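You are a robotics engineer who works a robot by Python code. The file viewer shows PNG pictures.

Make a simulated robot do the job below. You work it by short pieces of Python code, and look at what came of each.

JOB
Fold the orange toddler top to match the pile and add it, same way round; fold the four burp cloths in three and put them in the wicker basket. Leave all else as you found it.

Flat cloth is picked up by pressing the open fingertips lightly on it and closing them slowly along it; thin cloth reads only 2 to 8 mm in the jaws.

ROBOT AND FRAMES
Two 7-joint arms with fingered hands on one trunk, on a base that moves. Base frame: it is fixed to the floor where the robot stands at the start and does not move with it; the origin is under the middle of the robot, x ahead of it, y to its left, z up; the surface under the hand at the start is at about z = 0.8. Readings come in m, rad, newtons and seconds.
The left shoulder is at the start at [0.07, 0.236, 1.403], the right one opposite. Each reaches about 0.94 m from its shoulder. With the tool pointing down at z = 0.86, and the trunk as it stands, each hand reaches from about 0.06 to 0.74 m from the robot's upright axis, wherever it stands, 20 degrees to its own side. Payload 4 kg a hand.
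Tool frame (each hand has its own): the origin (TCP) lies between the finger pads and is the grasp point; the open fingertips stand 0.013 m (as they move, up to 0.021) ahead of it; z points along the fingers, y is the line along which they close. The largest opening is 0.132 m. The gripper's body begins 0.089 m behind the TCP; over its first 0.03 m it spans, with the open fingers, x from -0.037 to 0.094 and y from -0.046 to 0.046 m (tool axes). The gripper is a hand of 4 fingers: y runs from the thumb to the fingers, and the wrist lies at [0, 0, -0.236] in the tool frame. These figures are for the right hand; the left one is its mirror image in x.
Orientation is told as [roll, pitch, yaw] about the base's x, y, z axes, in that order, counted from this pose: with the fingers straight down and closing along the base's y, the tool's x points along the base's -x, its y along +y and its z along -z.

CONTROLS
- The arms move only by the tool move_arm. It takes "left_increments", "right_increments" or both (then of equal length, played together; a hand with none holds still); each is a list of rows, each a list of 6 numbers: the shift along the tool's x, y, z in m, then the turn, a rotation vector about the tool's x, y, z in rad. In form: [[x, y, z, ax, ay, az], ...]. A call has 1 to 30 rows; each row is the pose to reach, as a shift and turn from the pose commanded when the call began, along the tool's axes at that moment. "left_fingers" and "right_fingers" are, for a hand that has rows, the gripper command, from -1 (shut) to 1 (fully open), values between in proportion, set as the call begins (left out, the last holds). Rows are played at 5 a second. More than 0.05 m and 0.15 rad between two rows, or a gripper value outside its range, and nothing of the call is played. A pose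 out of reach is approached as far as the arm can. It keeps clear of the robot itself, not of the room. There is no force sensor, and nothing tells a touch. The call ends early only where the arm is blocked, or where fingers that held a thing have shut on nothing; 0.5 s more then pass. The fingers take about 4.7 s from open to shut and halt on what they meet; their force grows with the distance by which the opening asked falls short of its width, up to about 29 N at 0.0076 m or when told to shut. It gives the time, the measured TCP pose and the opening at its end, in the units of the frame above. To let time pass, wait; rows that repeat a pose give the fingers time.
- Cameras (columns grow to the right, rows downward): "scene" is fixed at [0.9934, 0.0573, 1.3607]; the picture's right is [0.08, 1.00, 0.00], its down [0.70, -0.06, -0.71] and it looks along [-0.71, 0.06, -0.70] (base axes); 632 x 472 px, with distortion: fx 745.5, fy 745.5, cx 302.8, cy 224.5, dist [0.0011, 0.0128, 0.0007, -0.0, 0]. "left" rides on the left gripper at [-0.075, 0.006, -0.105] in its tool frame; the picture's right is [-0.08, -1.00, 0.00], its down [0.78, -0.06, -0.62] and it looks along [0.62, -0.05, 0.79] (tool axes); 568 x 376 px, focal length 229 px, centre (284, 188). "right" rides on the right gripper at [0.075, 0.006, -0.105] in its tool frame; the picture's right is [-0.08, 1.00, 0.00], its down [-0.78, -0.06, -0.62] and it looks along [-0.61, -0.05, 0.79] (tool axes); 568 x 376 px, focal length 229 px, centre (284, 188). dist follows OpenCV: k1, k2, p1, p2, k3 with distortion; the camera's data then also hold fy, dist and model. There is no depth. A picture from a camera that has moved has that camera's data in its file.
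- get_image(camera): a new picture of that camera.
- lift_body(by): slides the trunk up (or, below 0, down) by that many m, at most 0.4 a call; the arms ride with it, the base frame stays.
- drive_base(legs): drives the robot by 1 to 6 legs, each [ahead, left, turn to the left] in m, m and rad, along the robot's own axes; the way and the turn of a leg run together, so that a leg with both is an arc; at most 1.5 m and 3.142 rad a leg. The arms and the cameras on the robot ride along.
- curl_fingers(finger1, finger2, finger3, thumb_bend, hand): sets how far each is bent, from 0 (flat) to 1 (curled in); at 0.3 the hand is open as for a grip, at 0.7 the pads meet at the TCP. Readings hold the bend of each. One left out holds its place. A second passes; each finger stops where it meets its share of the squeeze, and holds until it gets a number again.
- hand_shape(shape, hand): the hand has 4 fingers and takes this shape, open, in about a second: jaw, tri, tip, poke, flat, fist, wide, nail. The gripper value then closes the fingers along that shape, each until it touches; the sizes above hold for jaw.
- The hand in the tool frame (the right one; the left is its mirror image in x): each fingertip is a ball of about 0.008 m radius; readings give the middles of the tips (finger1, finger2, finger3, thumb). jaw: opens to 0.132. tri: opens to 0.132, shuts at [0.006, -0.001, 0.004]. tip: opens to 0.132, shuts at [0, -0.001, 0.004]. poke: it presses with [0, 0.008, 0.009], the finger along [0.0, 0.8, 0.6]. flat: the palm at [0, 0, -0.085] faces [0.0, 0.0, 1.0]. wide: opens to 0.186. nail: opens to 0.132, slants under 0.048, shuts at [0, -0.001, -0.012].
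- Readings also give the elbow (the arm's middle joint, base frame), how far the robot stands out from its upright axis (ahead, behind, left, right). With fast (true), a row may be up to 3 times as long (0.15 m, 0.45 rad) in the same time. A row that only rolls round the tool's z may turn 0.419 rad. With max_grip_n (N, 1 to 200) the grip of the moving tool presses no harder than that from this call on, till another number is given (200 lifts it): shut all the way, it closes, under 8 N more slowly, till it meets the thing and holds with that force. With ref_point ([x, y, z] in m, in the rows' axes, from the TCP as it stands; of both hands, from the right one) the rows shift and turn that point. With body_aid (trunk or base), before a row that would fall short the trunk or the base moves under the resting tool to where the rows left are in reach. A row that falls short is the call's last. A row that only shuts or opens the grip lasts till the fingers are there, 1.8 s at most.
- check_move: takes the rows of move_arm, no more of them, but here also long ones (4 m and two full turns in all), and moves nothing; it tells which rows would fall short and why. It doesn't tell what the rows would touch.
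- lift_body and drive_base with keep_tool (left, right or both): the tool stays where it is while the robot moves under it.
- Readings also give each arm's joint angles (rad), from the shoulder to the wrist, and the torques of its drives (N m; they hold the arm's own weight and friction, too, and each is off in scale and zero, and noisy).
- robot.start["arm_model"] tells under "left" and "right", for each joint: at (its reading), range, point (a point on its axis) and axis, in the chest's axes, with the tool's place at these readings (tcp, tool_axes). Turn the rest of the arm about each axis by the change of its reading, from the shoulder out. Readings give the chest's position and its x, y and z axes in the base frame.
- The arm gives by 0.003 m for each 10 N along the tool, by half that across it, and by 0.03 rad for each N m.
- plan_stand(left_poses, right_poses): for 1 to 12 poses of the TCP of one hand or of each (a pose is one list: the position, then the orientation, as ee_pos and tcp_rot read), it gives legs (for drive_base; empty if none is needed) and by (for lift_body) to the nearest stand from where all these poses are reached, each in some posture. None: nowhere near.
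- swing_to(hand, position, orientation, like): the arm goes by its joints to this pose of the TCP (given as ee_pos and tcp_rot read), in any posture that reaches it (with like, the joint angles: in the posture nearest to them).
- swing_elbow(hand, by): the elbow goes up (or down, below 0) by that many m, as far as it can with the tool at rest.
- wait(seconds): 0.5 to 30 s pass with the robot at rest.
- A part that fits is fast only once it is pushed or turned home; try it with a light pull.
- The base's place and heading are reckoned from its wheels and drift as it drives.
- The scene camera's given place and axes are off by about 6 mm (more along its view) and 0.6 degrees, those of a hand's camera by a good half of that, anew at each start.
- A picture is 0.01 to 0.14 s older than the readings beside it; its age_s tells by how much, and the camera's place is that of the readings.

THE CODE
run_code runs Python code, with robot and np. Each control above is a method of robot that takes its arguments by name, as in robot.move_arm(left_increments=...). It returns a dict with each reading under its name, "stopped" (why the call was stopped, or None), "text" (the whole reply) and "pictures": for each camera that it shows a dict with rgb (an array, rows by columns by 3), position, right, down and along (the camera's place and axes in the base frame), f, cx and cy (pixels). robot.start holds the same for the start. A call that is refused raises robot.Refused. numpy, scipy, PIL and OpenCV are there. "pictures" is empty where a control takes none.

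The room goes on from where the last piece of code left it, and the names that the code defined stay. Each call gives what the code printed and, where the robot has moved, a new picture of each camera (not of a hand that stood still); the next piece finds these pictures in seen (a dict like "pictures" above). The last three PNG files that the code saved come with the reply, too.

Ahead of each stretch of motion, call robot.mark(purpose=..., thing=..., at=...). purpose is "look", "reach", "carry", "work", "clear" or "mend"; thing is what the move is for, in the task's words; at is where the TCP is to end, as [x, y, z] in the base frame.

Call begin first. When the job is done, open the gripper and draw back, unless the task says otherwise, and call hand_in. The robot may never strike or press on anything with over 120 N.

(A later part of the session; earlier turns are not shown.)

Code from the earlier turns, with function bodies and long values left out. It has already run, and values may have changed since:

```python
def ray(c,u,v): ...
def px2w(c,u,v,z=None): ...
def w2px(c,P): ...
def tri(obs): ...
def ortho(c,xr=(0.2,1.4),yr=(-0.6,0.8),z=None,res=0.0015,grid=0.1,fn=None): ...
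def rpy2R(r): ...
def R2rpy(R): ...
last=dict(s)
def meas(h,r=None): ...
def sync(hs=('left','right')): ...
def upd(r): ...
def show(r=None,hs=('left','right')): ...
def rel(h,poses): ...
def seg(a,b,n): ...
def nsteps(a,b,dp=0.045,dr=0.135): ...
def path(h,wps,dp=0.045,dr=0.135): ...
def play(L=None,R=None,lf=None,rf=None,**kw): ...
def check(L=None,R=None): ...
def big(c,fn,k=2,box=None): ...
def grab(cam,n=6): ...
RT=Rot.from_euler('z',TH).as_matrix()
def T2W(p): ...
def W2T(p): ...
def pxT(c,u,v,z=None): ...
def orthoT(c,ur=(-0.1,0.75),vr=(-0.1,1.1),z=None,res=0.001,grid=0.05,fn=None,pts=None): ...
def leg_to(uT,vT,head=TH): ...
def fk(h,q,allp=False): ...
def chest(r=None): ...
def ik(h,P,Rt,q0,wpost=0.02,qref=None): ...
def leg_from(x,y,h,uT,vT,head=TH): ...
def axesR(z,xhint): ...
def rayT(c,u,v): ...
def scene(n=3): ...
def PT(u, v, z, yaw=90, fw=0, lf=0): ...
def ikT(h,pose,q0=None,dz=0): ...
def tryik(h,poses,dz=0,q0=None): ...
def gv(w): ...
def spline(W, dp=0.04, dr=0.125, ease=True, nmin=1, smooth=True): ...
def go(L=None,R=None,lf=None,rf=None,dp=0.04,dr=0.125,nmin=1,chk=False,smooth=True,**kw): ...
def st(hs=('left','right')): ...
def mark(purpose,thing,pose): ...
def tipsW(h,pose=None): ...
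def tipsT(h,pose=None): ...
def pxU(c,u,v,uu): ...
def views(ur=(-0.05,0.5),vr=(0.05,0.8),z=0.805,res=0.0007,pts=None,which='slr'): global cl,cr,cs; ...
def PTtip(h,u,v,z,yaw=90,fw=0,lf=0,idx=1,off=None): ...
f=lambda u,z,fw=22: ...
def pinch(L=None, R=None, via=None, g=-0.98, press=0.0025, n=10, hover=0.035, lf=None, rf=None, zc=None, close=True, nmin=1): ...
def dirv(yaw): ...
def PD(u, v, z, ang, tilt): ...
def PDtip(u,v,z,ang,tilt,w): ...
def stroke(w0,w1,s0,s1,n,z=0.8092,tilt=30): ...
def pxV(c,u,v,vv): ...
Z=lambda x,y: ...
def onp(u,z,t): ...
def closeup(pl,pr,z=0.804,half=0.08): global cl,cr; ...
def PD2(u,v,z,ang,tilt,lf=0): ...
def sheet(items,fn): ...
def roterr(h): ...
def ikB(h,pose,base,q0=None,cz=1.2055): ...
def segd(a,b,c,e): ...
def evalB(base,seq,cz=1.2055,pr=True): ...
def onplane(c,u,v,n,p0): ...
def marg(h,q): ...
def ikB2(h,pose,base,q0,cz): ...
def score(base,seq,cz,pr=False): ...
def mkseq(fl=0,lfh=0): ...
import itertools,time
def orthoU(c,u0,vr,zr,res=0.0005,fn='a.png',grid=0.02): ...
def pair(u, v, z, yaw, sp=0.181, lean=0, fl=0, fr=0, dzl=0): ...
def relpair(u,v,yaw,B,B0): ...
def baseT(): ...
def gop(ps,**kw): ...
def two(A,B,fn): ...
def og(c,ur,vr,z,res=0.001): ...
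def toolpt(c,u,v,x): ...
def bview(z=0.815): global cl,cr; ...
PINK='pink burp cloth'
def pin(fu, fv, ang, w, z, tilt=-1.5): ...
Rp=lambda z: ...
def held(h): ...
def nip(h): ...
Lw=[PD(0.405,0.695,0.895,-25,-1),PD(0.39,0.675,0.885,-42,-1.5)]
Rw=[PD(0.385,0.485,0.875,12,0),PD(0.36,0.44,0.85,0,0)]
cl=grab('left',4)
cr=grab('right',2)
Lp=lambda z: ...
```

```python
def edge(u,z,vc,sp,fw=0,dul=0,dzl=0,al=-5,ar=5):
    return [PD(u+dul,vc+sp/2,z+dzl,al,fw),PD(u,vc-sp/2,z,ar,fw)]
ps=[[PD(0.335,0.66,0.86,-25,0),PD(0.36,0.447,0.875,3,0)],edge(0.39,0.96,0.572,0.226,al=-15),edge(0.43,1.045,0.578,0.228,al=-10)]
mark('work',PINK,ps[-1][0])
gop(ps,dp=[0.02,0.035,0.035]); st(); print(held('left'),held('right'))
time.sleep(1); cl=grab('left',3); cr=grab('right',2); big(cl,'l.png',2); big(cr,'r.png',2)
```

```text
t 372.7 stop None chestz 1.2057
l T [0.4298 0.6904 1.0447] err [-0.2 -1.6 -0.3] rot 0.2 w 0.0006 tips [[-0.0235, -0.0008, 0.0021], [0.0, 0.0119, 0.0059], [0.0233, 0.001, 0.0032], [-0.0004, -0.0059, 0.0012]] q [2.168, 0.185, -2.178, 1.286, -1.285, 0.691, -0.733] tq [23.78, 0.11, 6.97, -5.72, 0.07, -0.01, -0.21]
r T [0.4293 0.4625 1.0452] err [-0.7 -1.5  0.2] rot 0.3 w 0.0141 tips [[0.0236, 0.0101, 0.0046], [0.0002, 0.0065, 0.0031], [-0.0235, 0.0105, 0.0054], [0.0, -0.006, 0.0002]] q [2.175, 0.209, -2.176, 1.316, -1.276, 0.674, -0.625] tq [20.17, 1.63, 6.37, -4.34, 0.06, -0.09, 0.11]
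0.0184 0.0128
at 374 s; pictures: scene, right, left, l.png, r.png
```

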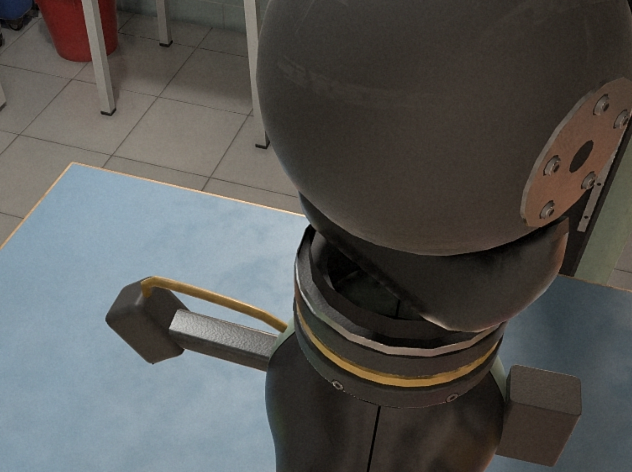

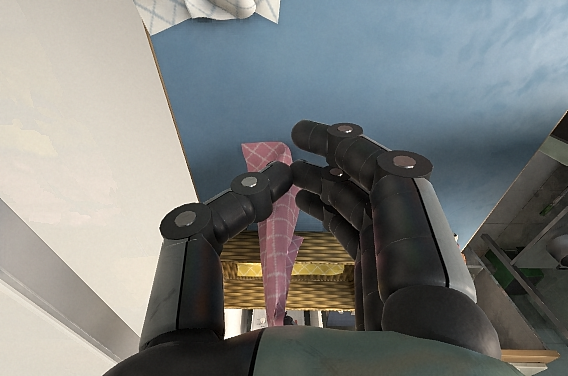

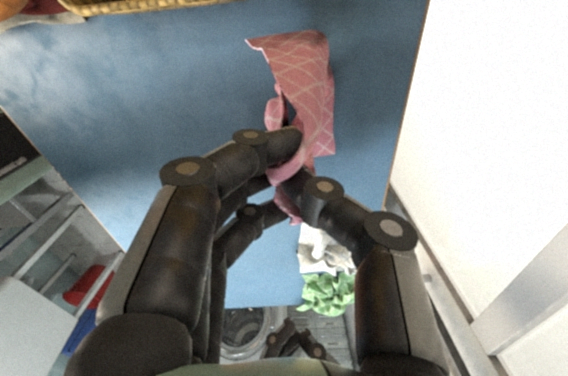

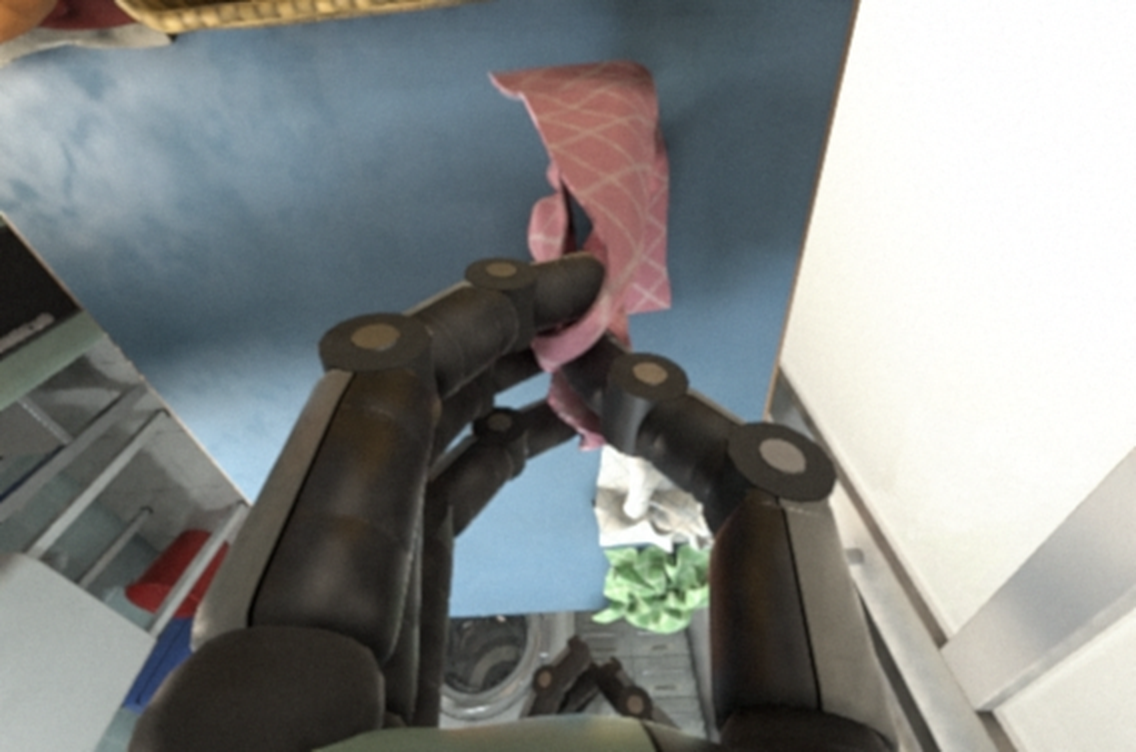

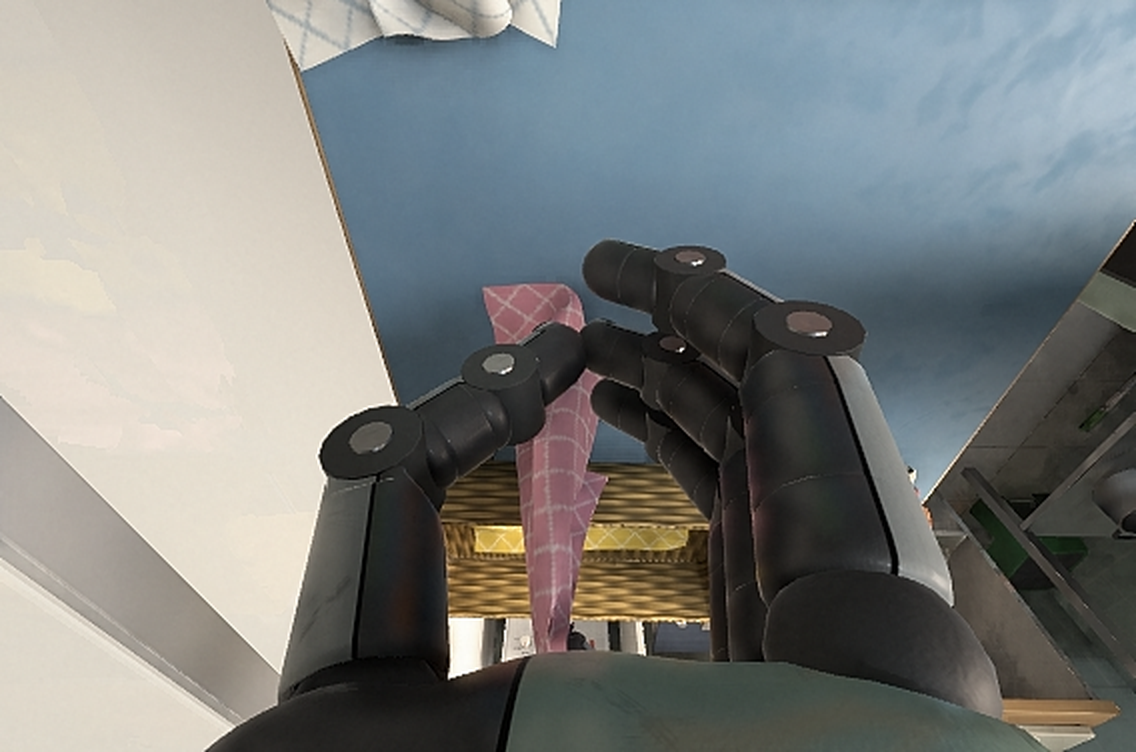

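```python
cl=grab('left',8); cr=grab('right',4)
big(cl,'l.png',5,(220,10,370,240)); big(cr,'r.png',5,(220,120,330,340))
for a,b in [((490,75),(607,476)),((668,305),(485,288))]:
    P,e=tri([(cl,a[0]/2,a[1]/2),(cr,b[0]/2,b[1]/2)]); print(np.round(W2T(P),3),e)
orthoT(cl,(0.3,0.6),(0.45,0.8),0.804,0.0005,fn='a.png')
```

```text
[0.391 0.746 0.854] [array([-1.1,  0.1]), array([-0.6, -0.1])]
[0.5   0.566 0.806] [array([-0.8, -0. ]), array([-0.8,  0. ])]
at 375 s; pictures: l.png, r.png, a.png
```

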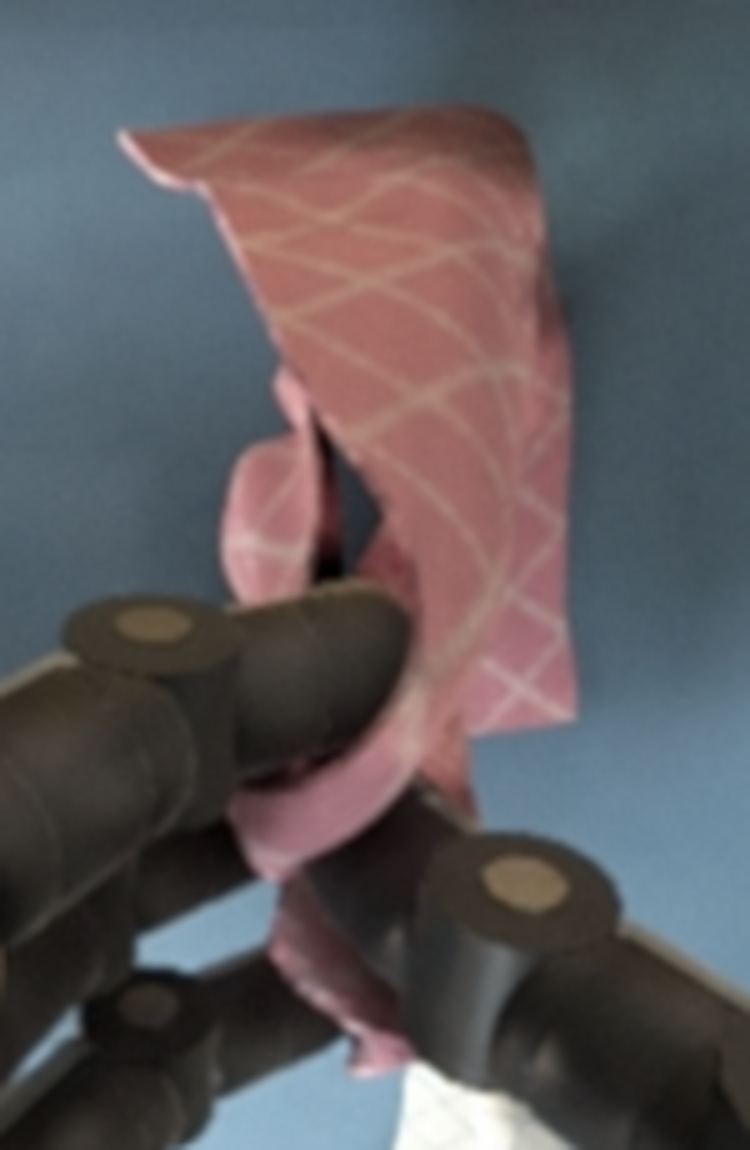

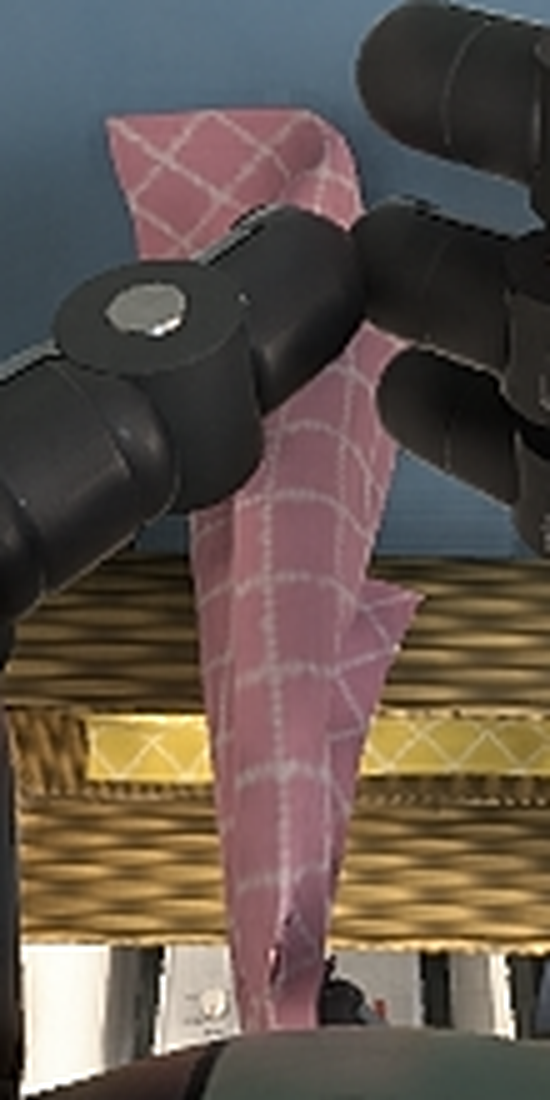

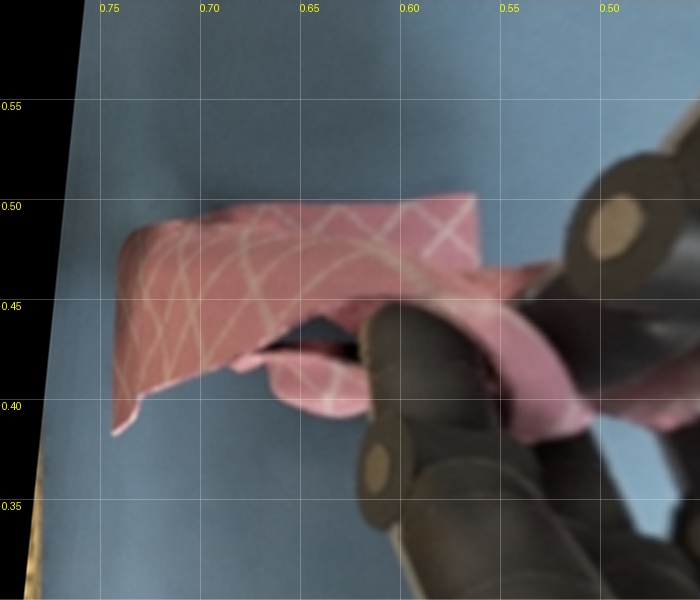

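```python
Lw=[PT(0.40,0.68,1.11,90,8,0),PT(0.35,0.655,1.165,130,15,0),PT(0.30,0.62,1.165,205,15,0)]
Rw=[PT(0.37,0.44,1.02,95,0,10),PT(0.32,0.41,0.99,95,0,28),PT(0.28,0.41,0.97,95,0,45)]
tryik('left',Lw); tryik('right',Rw)
go(L=Lw,R=Rw,chk=True)
```

```text
l [0.4  0.68 1.11] [ 2.3   0.29 -2.04  1.51 -1.32  0.57 -0.42] e 0.0 0.0 elb [0.15 0.88 1.42]
l [0.35 0.66 1.16] [ 2.38  0.35 -1.85  1.71 -1.42  0.49  0.45] e 0.0 0.0 elb [0.12 0.9  1.44]
l [0.3  0.62 1.16] [ 2.37  0.32 -1.71  1.83 -1.47  0.49  1.93] e 0.0 0.0 elb [0.12 0.89 1.45]
r [0.37 0.44 1.02] [ 2.16  0.53 -2.08  1.69 -1.15  0.55 -0.48] e 0.0 0.0 elb [0.15 0.19 1.37]
r [0.32 0.41 0.99] [ 2.09  0.93 -2.07  1.94 -0.94  0.5  -0.53] e 0.0 0.0 elb [0.09 0.08 1.31]
r [0.28 0.41 0.97] [ 1.97  1.18 -2.09  2.05 -0.71  0.54 -0.61] e 0.0 0.0 elb [0.03 0.03 1.25]
19 rows every row is in reach
at 375 s; pictures: scene
```

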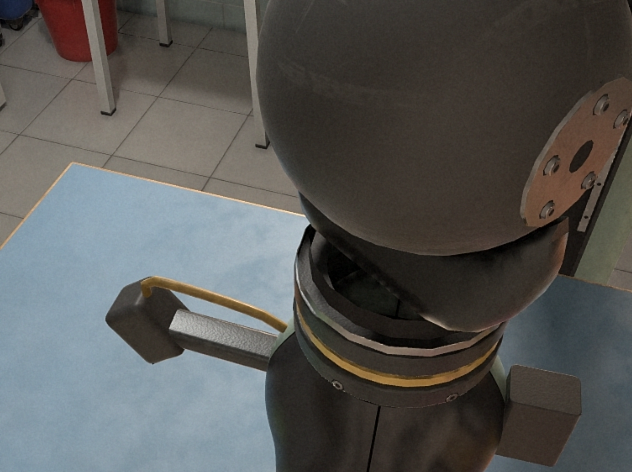

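```python
Lw=[PT(0.39,0.67,1.115,85,8,0),PT(0.30,0.61,1.165,95,15,0)]
Rw=[PT(0.36,0.43,1.02,95,0,15),PT(0.27,0.42,0.97,95,0,40)]
mark('mend',PINK,Rw[-1])
go(L=Lw,R=Rw,rf=gv(0.05),dp=0.022,dr=0.09); st(); print(held('left'))
time.sleep(2); cl=grab('left',3); cr=grab('right',2); cs=scene(2); big(cl,'l.png',2); big(cr,'r.png',2); big(cs,'s.png',1.6)
```

```text
t 378.2 stop None chestz 1.2054
l T [0.299  0.6078 1.1657] err [-1.  -2.2  0.7] rot 0.3 w 0.0006 tips [[-0.0235, -0.0008, 0.0021], [0.0, 0.0119, 0.0059], [0.0233, 0.001, 0.0032], [-0.0004, -0.0059, 0.0012]] q [2.552, 0.253, -1.934, 1.854, -1.21, 0.621, 0.094] tq [15.81, 0.96, 6.47, -7.67, -0.04, -0.22, -0.2]
r T [0.2693 0.4187 0.9693] err [-0.7 -1.3 -0.7] rot 0.2 w 0.0493 tips [[0.0227, 0.033, 0.0051], [0.0004, 0.0326, 0.0054], [-0.0228, 0.0334, 0.0051], [-0.0009, -0.0337, 0.0048]] q [1.965, 1.164, -2.021, 2.114, -0.806, 0.466, -0.555] tq [12.4, -4.2, 9.28, -0.63, 1.09, 0.22, 0.09]
0.0184
at 381 s; pictures: scene, right, left, l.png, r.png, s.png
```

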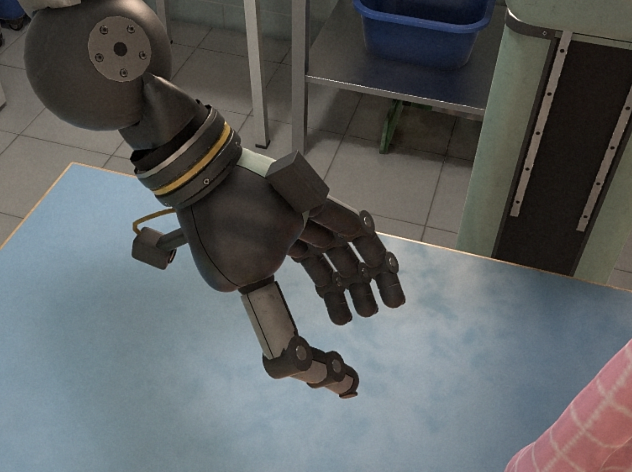

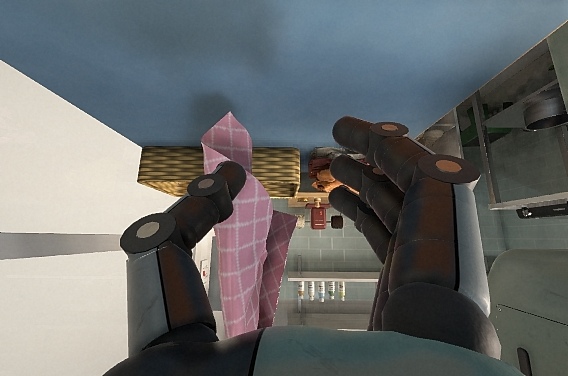

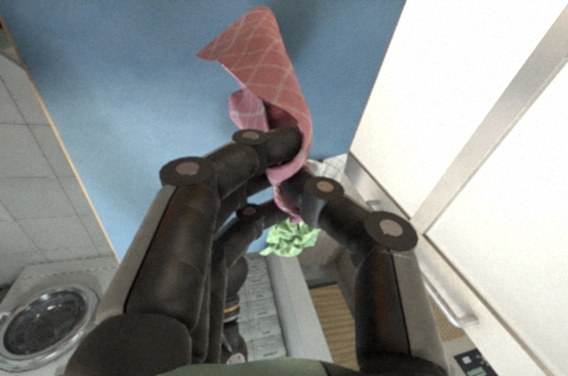

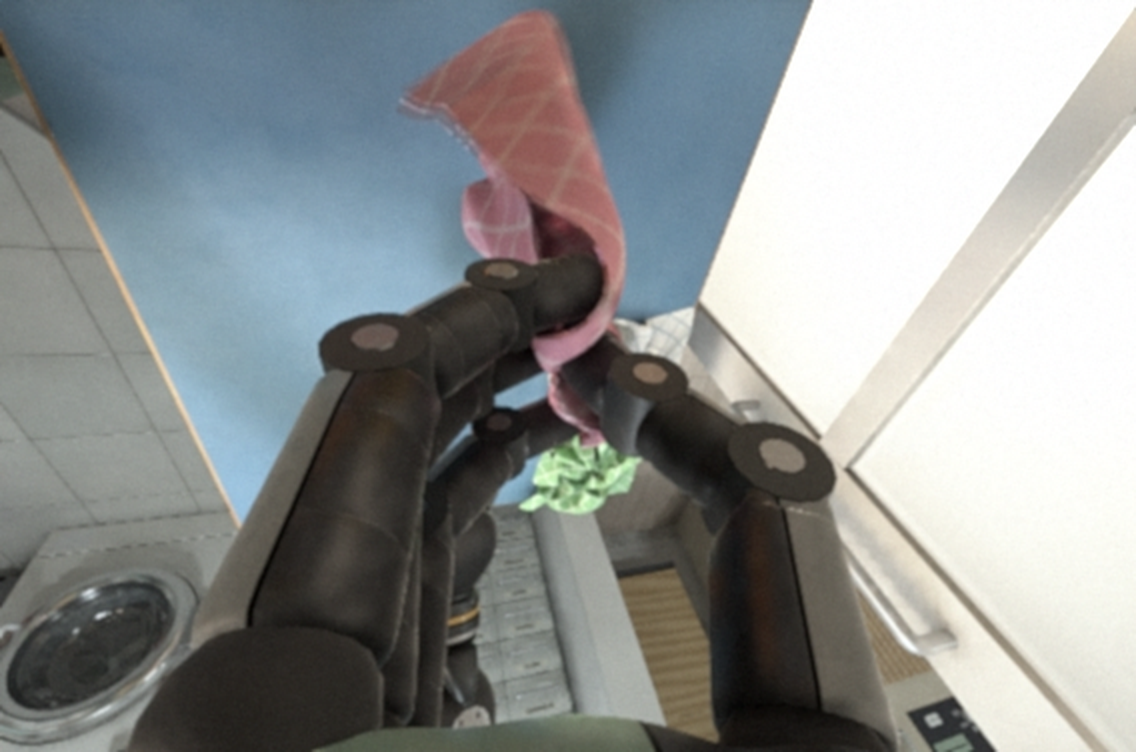

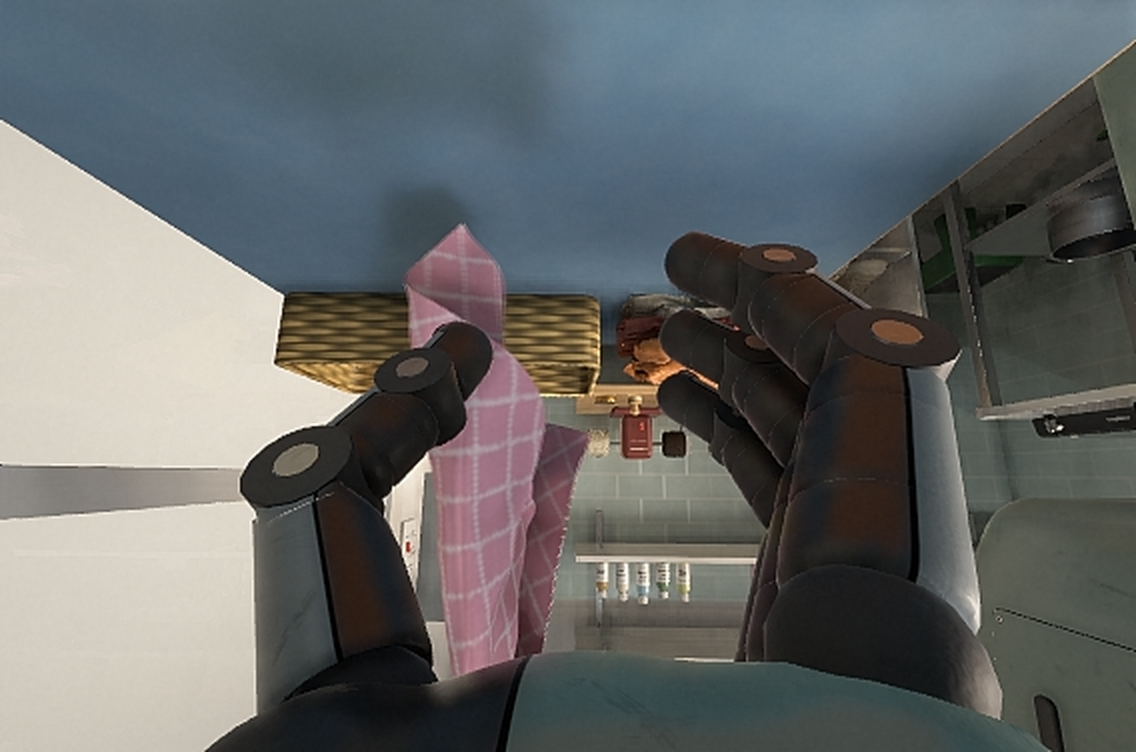

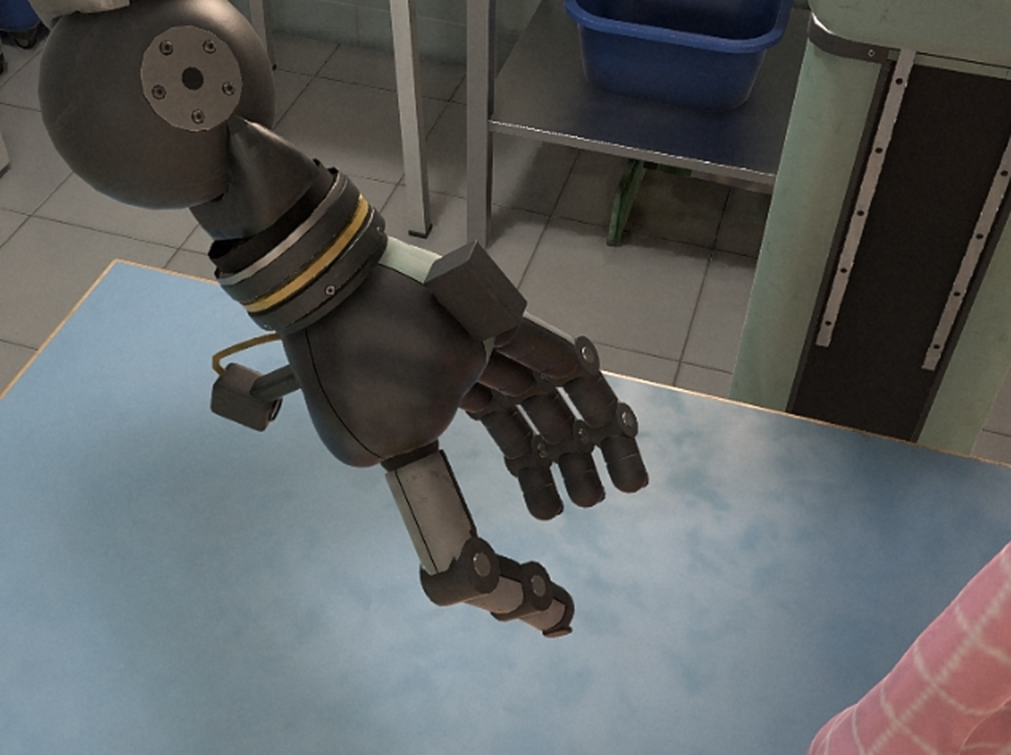

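```python
P,e=tri([(cl,402/2,103/2),(cr,588/2,432/2)]); print(np.round(W2T(P),3),e)
print(np.round(pxT(cl,545/2,14/2,0.93),3),np.round(pxT(cl,470/2,50/2,0.955),3))
Lw=[PT(0.315,0.585,1.16,168,15,0)]
go(L=Lw,dr=0.08); st(['left']); print(held('left'))
time.sleep(2.4); cl=grab('left',3); cr=grab('right',2); cs=scene(2); big(cl,'l.png',2); big(cr,'r.png',2); big(cs,'s.png',1.6)
```

```text
[0.254 0.633 0.972] [array([-0., -0.]), array([-0., -0.])]
[0.335 0.682 0.93 ] [0.29  0.66  0.955]
t 386.3 stop None chestz 1.2045
l T [0.3141 0.5821 1.1605] err [-0.9 -2.9  0.5] rot 0.1 w 0.0004 tips [[-0.0235, -0.0008, 0.0021], [0.0, 0.0119, 0.0059], [0.0233, 0.001, 0.0032], [-0.0004, -0.0059, 0.0012]] q [2.496, 0.182, -1.908, 1.758, -1.243, 0.6, 1.353] tq [16.06, 2.42, 7.22, -6.59, 0.11, -0.29, -0.2]
0.0184
at 389 s; pictures: scene, left, l.png, r.png, s.png
```

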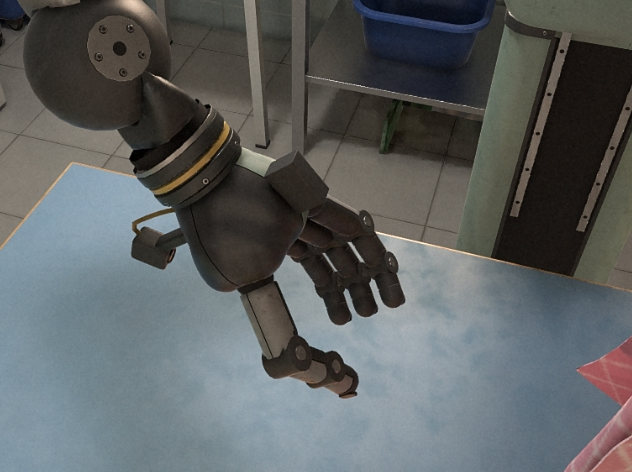

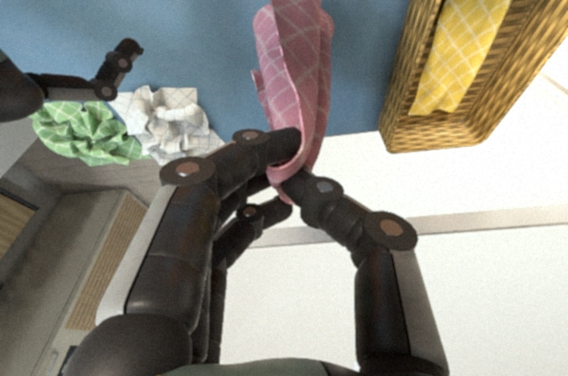

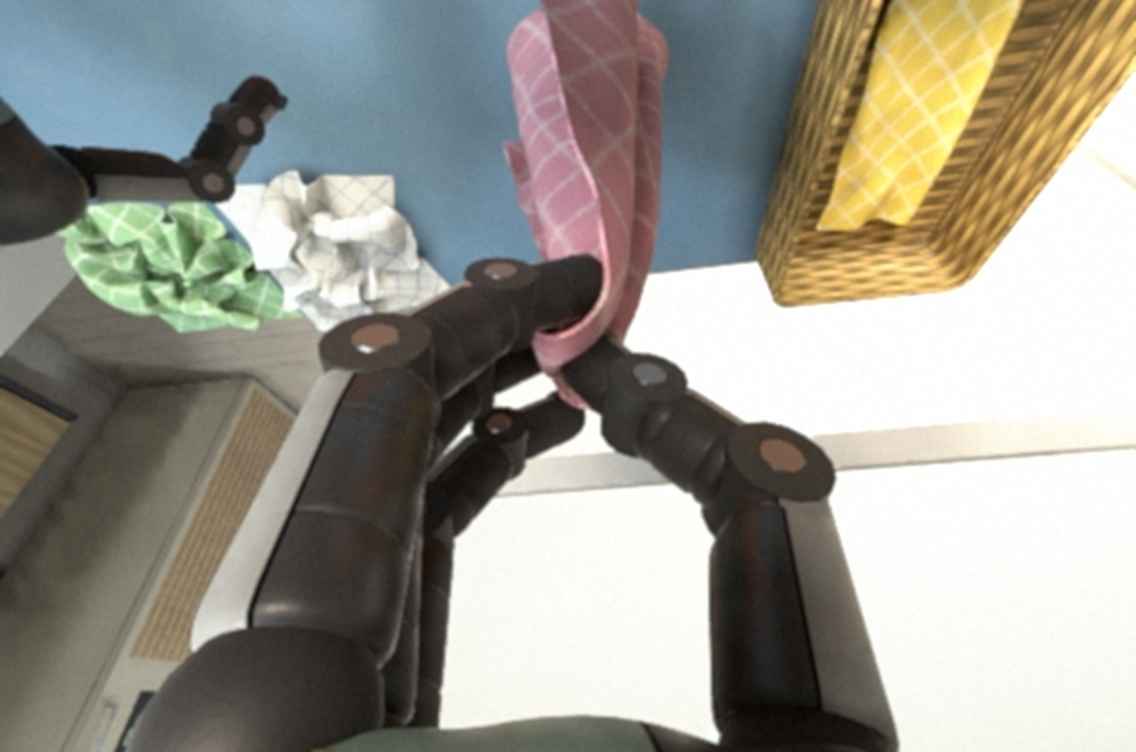

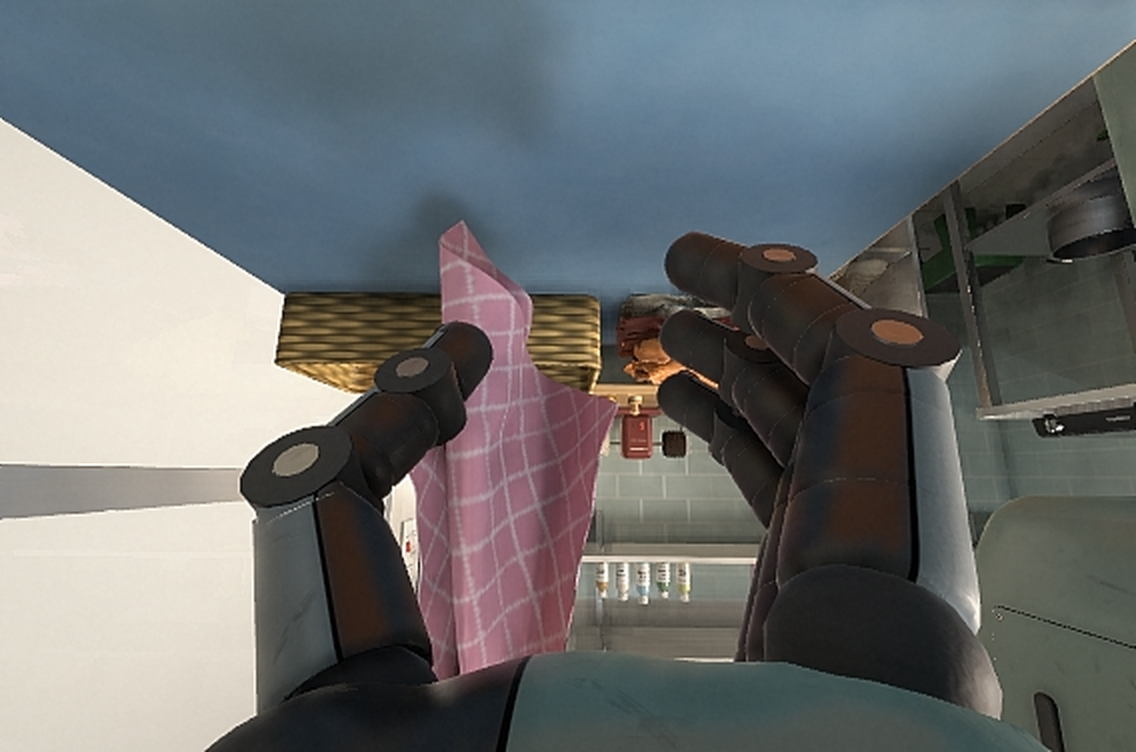

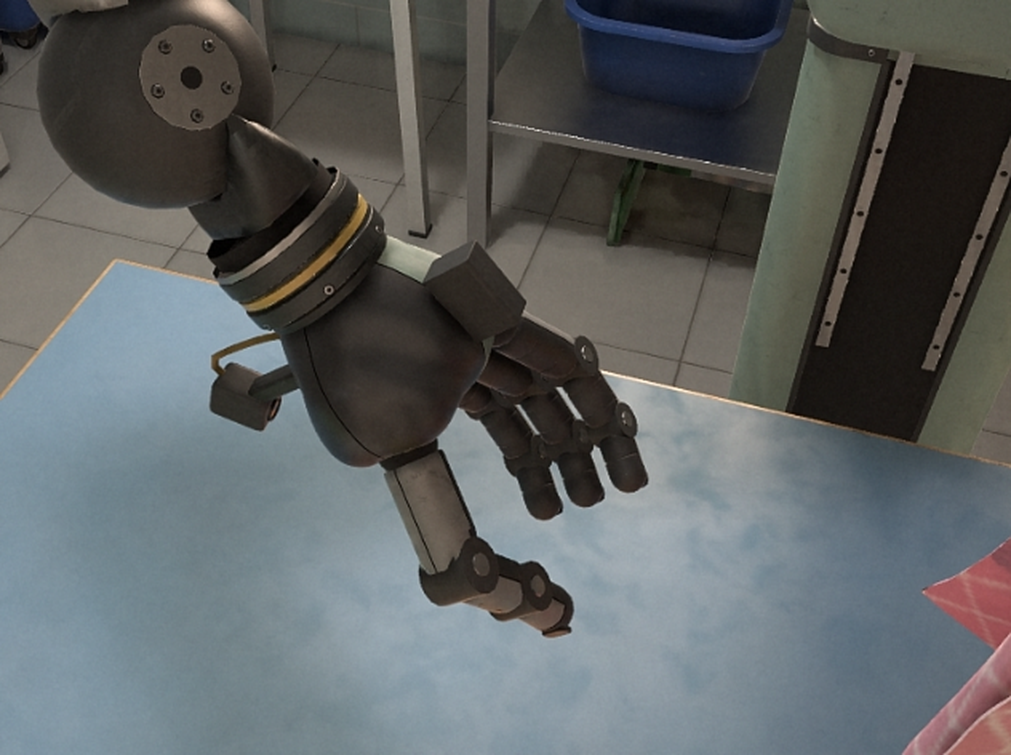

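```python
for k in range(2):
    cr=grab('right',1); cs=scene(1)
big(cr,'r.png',4,(200,130,340,330)); big(cs,'s.png',4,(520,300,632,472))
PB,e=tri([(cs,923/1.6,592/1.6),(cr,617/2,402/2)]); print(np.round(W2T(PB),3),e)
# points along the lower edge: intersect right-camera rays with the scene-camera edge plane
o=np.array(cs['position']); n=np.cross(ray(cs,923/1.6,592/1.6),ray(cs,995/1.6,648/1.6))
for px in [(580,392),(555,382),(532,363)]: print(np.round(W2T(onplane(cr,px[0]/2,px[1]/2,n,o)),3))
n=np.cross(ray(cs,923/1.6,592/1.6),ray(cs,1010/1.6,542/1.6))
for px in [(600,450),(592,510),(582,580)]: print(np.round(W2T(onplane(cr,px[0]/2,px[1]/2,n,o)),3))
```

```text
[0.239 0.56  0.962] [array([-0.5,  2.3]), array([1. , 0.8])]
[0.26  0.621 0.945]
[0.28  0.678 0.926]
[0.308 0.781 0.885]
[0.251 0.562 0.989]
[0.255 0.575 1.024]
[0.26  0.592 1.066]
at 389 s; pictures: r.png, s.png
```

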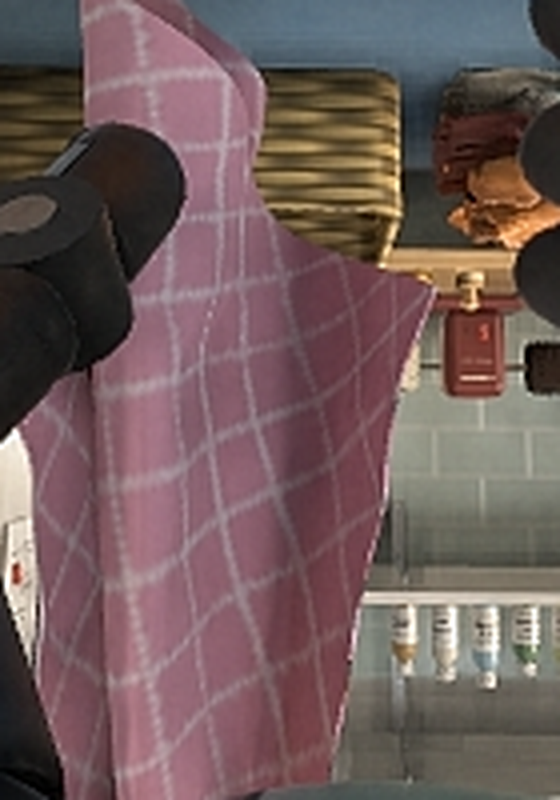

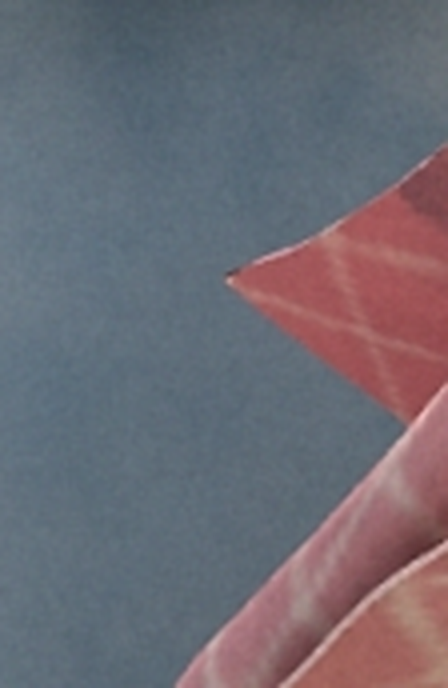

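```python
def PY(p,y,z):
    z=np.array(z,float); z/=np.linalg.norm(z); y=np.array(y,float); y-=z*(y@z); y/=np.linalg.norm(y)
    return (T2W(list(p)),RT@np.stack([np.cross(y,z),y,z],1))
G=np.array([0.255,0.583,0.979]); yv=(-0.86,0.49,0.1); zv=(0.34,0.60,-0.72); inw=np.array([0.48,0.87,0])
Rw=[PY(G-0.085*inw,yv,zv),PY(G-0.04*inw,yv,zv)]
tryik('right',Rw); go(R=Rw,chk=True)
mark('mend',PINK,PY(G,yv,zv))
go(R=Rw,rf=gv(0.036),dp=0.03,dr=0.11); st(['right'])
cr=grab('right',2); cs=scene(2); big(cr,'r.png',2); big(cs,'s.png',1.6)
```

```text
r [0.21 0.51 0.98] [ 0.77  0.83 -0.54  2.51 -1.47 -0.23  0.33] e 0.007 0.04 elb [0.07 0.09 1.05]
r [0.24 0.55 0.98] [ 0.9   0.72 -0.71  2.47 -1.47 -0.36  0.41] e 0.0 0.0 elb [0.11 0.13 1.05]
8 rows right hand would fall short: row 5, 6, 7 (row 5: joint 4 at its end (1 is at the shoulder); short by 0.008 m and 0.035 rad; another posture of the arm reaches the last pose; with body_aid the robot looks for a place from which the rows are in reach)
t 390.6 stop None chestz 1.2033
r T [0.2149 0.4757 0.9778] err [-20.9 -72.5  -1.2] rot 10.1 w 0.0357 tips [[0.0233, 0.026, 0.0055], [-0.0001, 0.0263, 0.0058], [-0.0224, 0.026, 0.0053], [0.0003, -0.0283, 0.0041]] q [1.969, 1.246, -2.002, 2.519, -0.689, -0.017, 0.087] tq [10.17, -2.94, 7.51, 0.1, 1.26, 0.05, 0.03]
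at 391 s; pictures: scene, right, r.png, s.png
```

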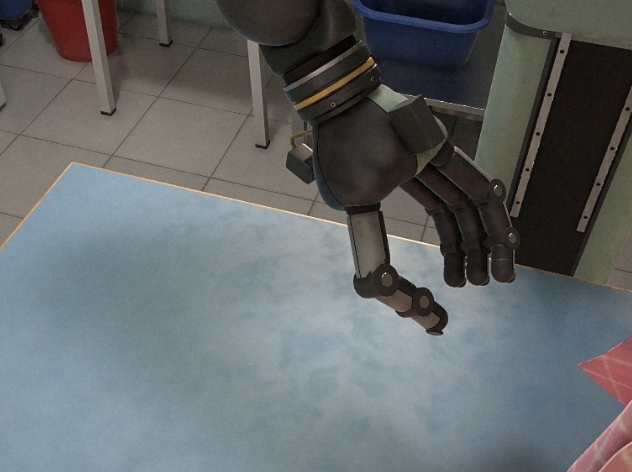

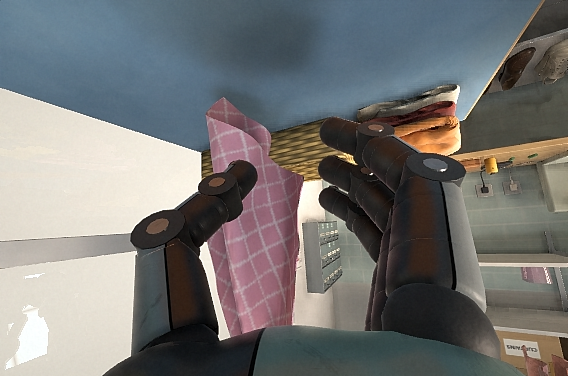

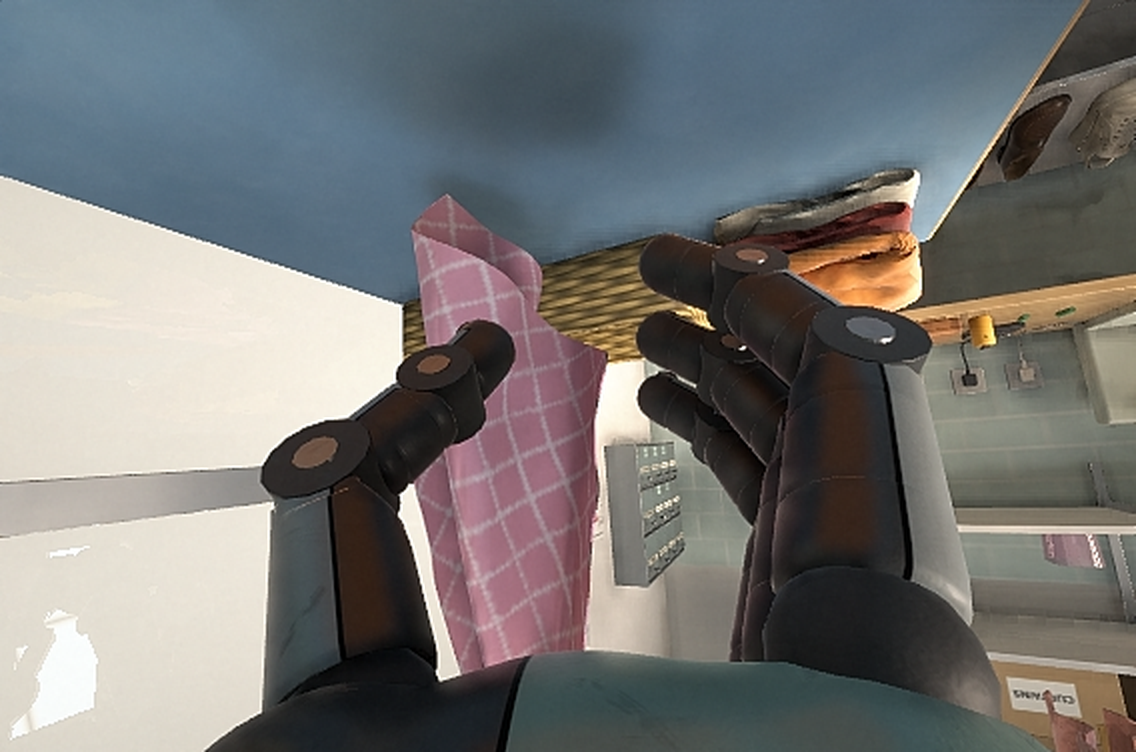

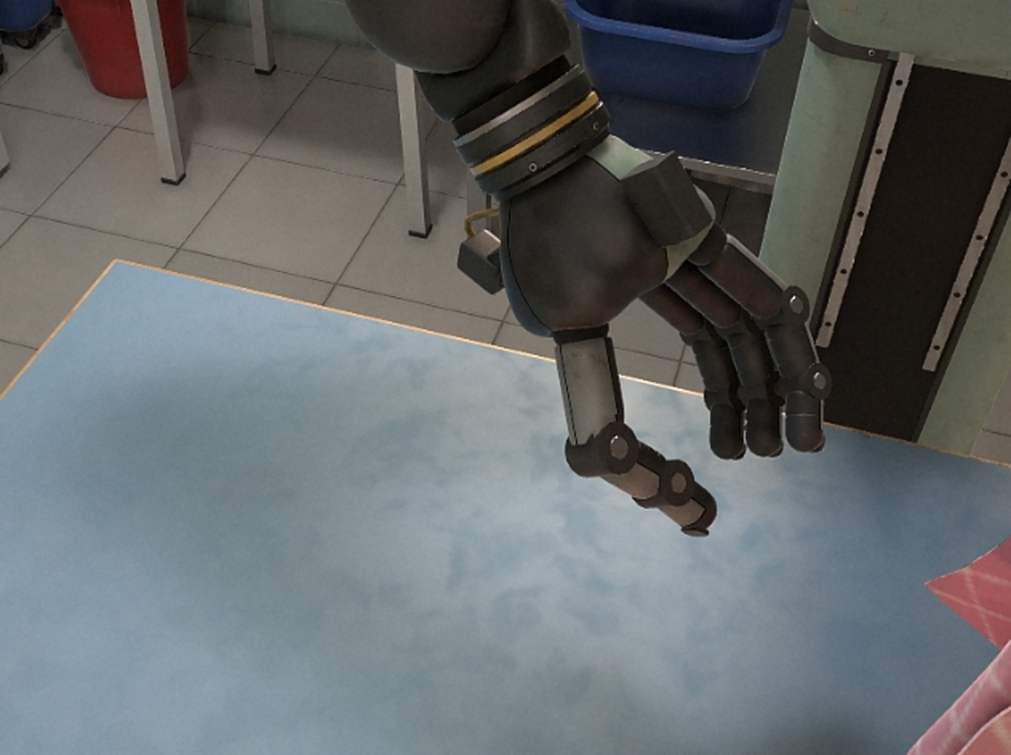

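```python
print(seen.keys()); print([ (k,v) for k,v in last.items() if 'reach' in k]); sync(['right'])
PB,e=tri([(cs,926/1.6,584/1.6),(cr,607/2,352/2)]); print(np.round(W2T(PB),3),e)
G=W2T(PB)+np.array([0.015,0.023,0.016]); yv=(-0.93,0.36,0.05); zv=(0.2,0.58,-0.79); inw=np.array([0.42,0.9,0])
Rw=[PY(G-0.04*inw,yv,zv)]
go(R=Rw+[PY(G,yv,zv)],chk=True)
def okmove(L=None,R=None,**kw):
    W={}
    if L: W['left']=L
    if R: W['right']=R
    o=spline(W,kw.get('dp',0.04),kw.get('dr',0.125),nmin=kw.get('nmin',1)); n=len(next(iter(o.values()))); idx=np.unique(np.linspace(0,n-1,min(n,30)).round().astype(int))
    t=check(L=[o['left'][i] for i in idx] if L else None,R=[o['right'][i] for i in idx] if R else None)['text']
    ok='every row is in reach' in t
    if not ok: print(t.split('\nleft finger')[0].split('\nright finger')[0])
    return ok
def sgo(L=None,R=None,**kw):
    assert okmove(L,R,**kw),'out of reach'
    r=go(L=L,R=R,**kw); assert not r['stopped'],'stopped'; return r
def sgop(ps,**kw): return sgo(L=[p[0] for p in ps],R=[p[1] for p in ps],**kw)
sgo(R=Rw,dp=0.025,dr=0.1); st(['right'])
cr=grab('right',2); cs=scene(2); big(cr,'r.png',2); big(cs,'s.png',1.6)
```

```text
dict_keys(['scene', 'right', 'left'])
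[('left hand out of reach, approached as far as the arm can', 'row 16 (row 16: joint 3 at its end (1 is at the shoulder); short by 0.009 m and 0.017 rad)'), ('right hand out of reach, approached as far as the arm can', 'row 6 (row 6: joint 4 at its end (1 is at the shoulder); short by 0.016 m and 0.087 rad)')]
[0.234 0.561 0.961] [array([-1.1,  1.6]), array([1.1, 0.7])]
4 rows every row is in reach
t 391.9 stop None chestz 1.2033
r T [0.2317 0.5481 0.9774] err [-0.1  0.4  0.2] rot 0.2 w 0.0357 tips [[0.0233, 0.026, 0.0055], [-0.0001, 0.0263, 0.0058], [-0.0224, 0.026, 0.0053], [0.0003, -0.0283, 0.0041]] q [1.946, 0.874, -1.916, 2.412, -0.728, -0.075, 0.344] tq [13.11, -1.04, 7.97, -0.7, 1.13, -0.26, 0.05]
at 393 s; pictures: scene, right, r.png, s.png
```

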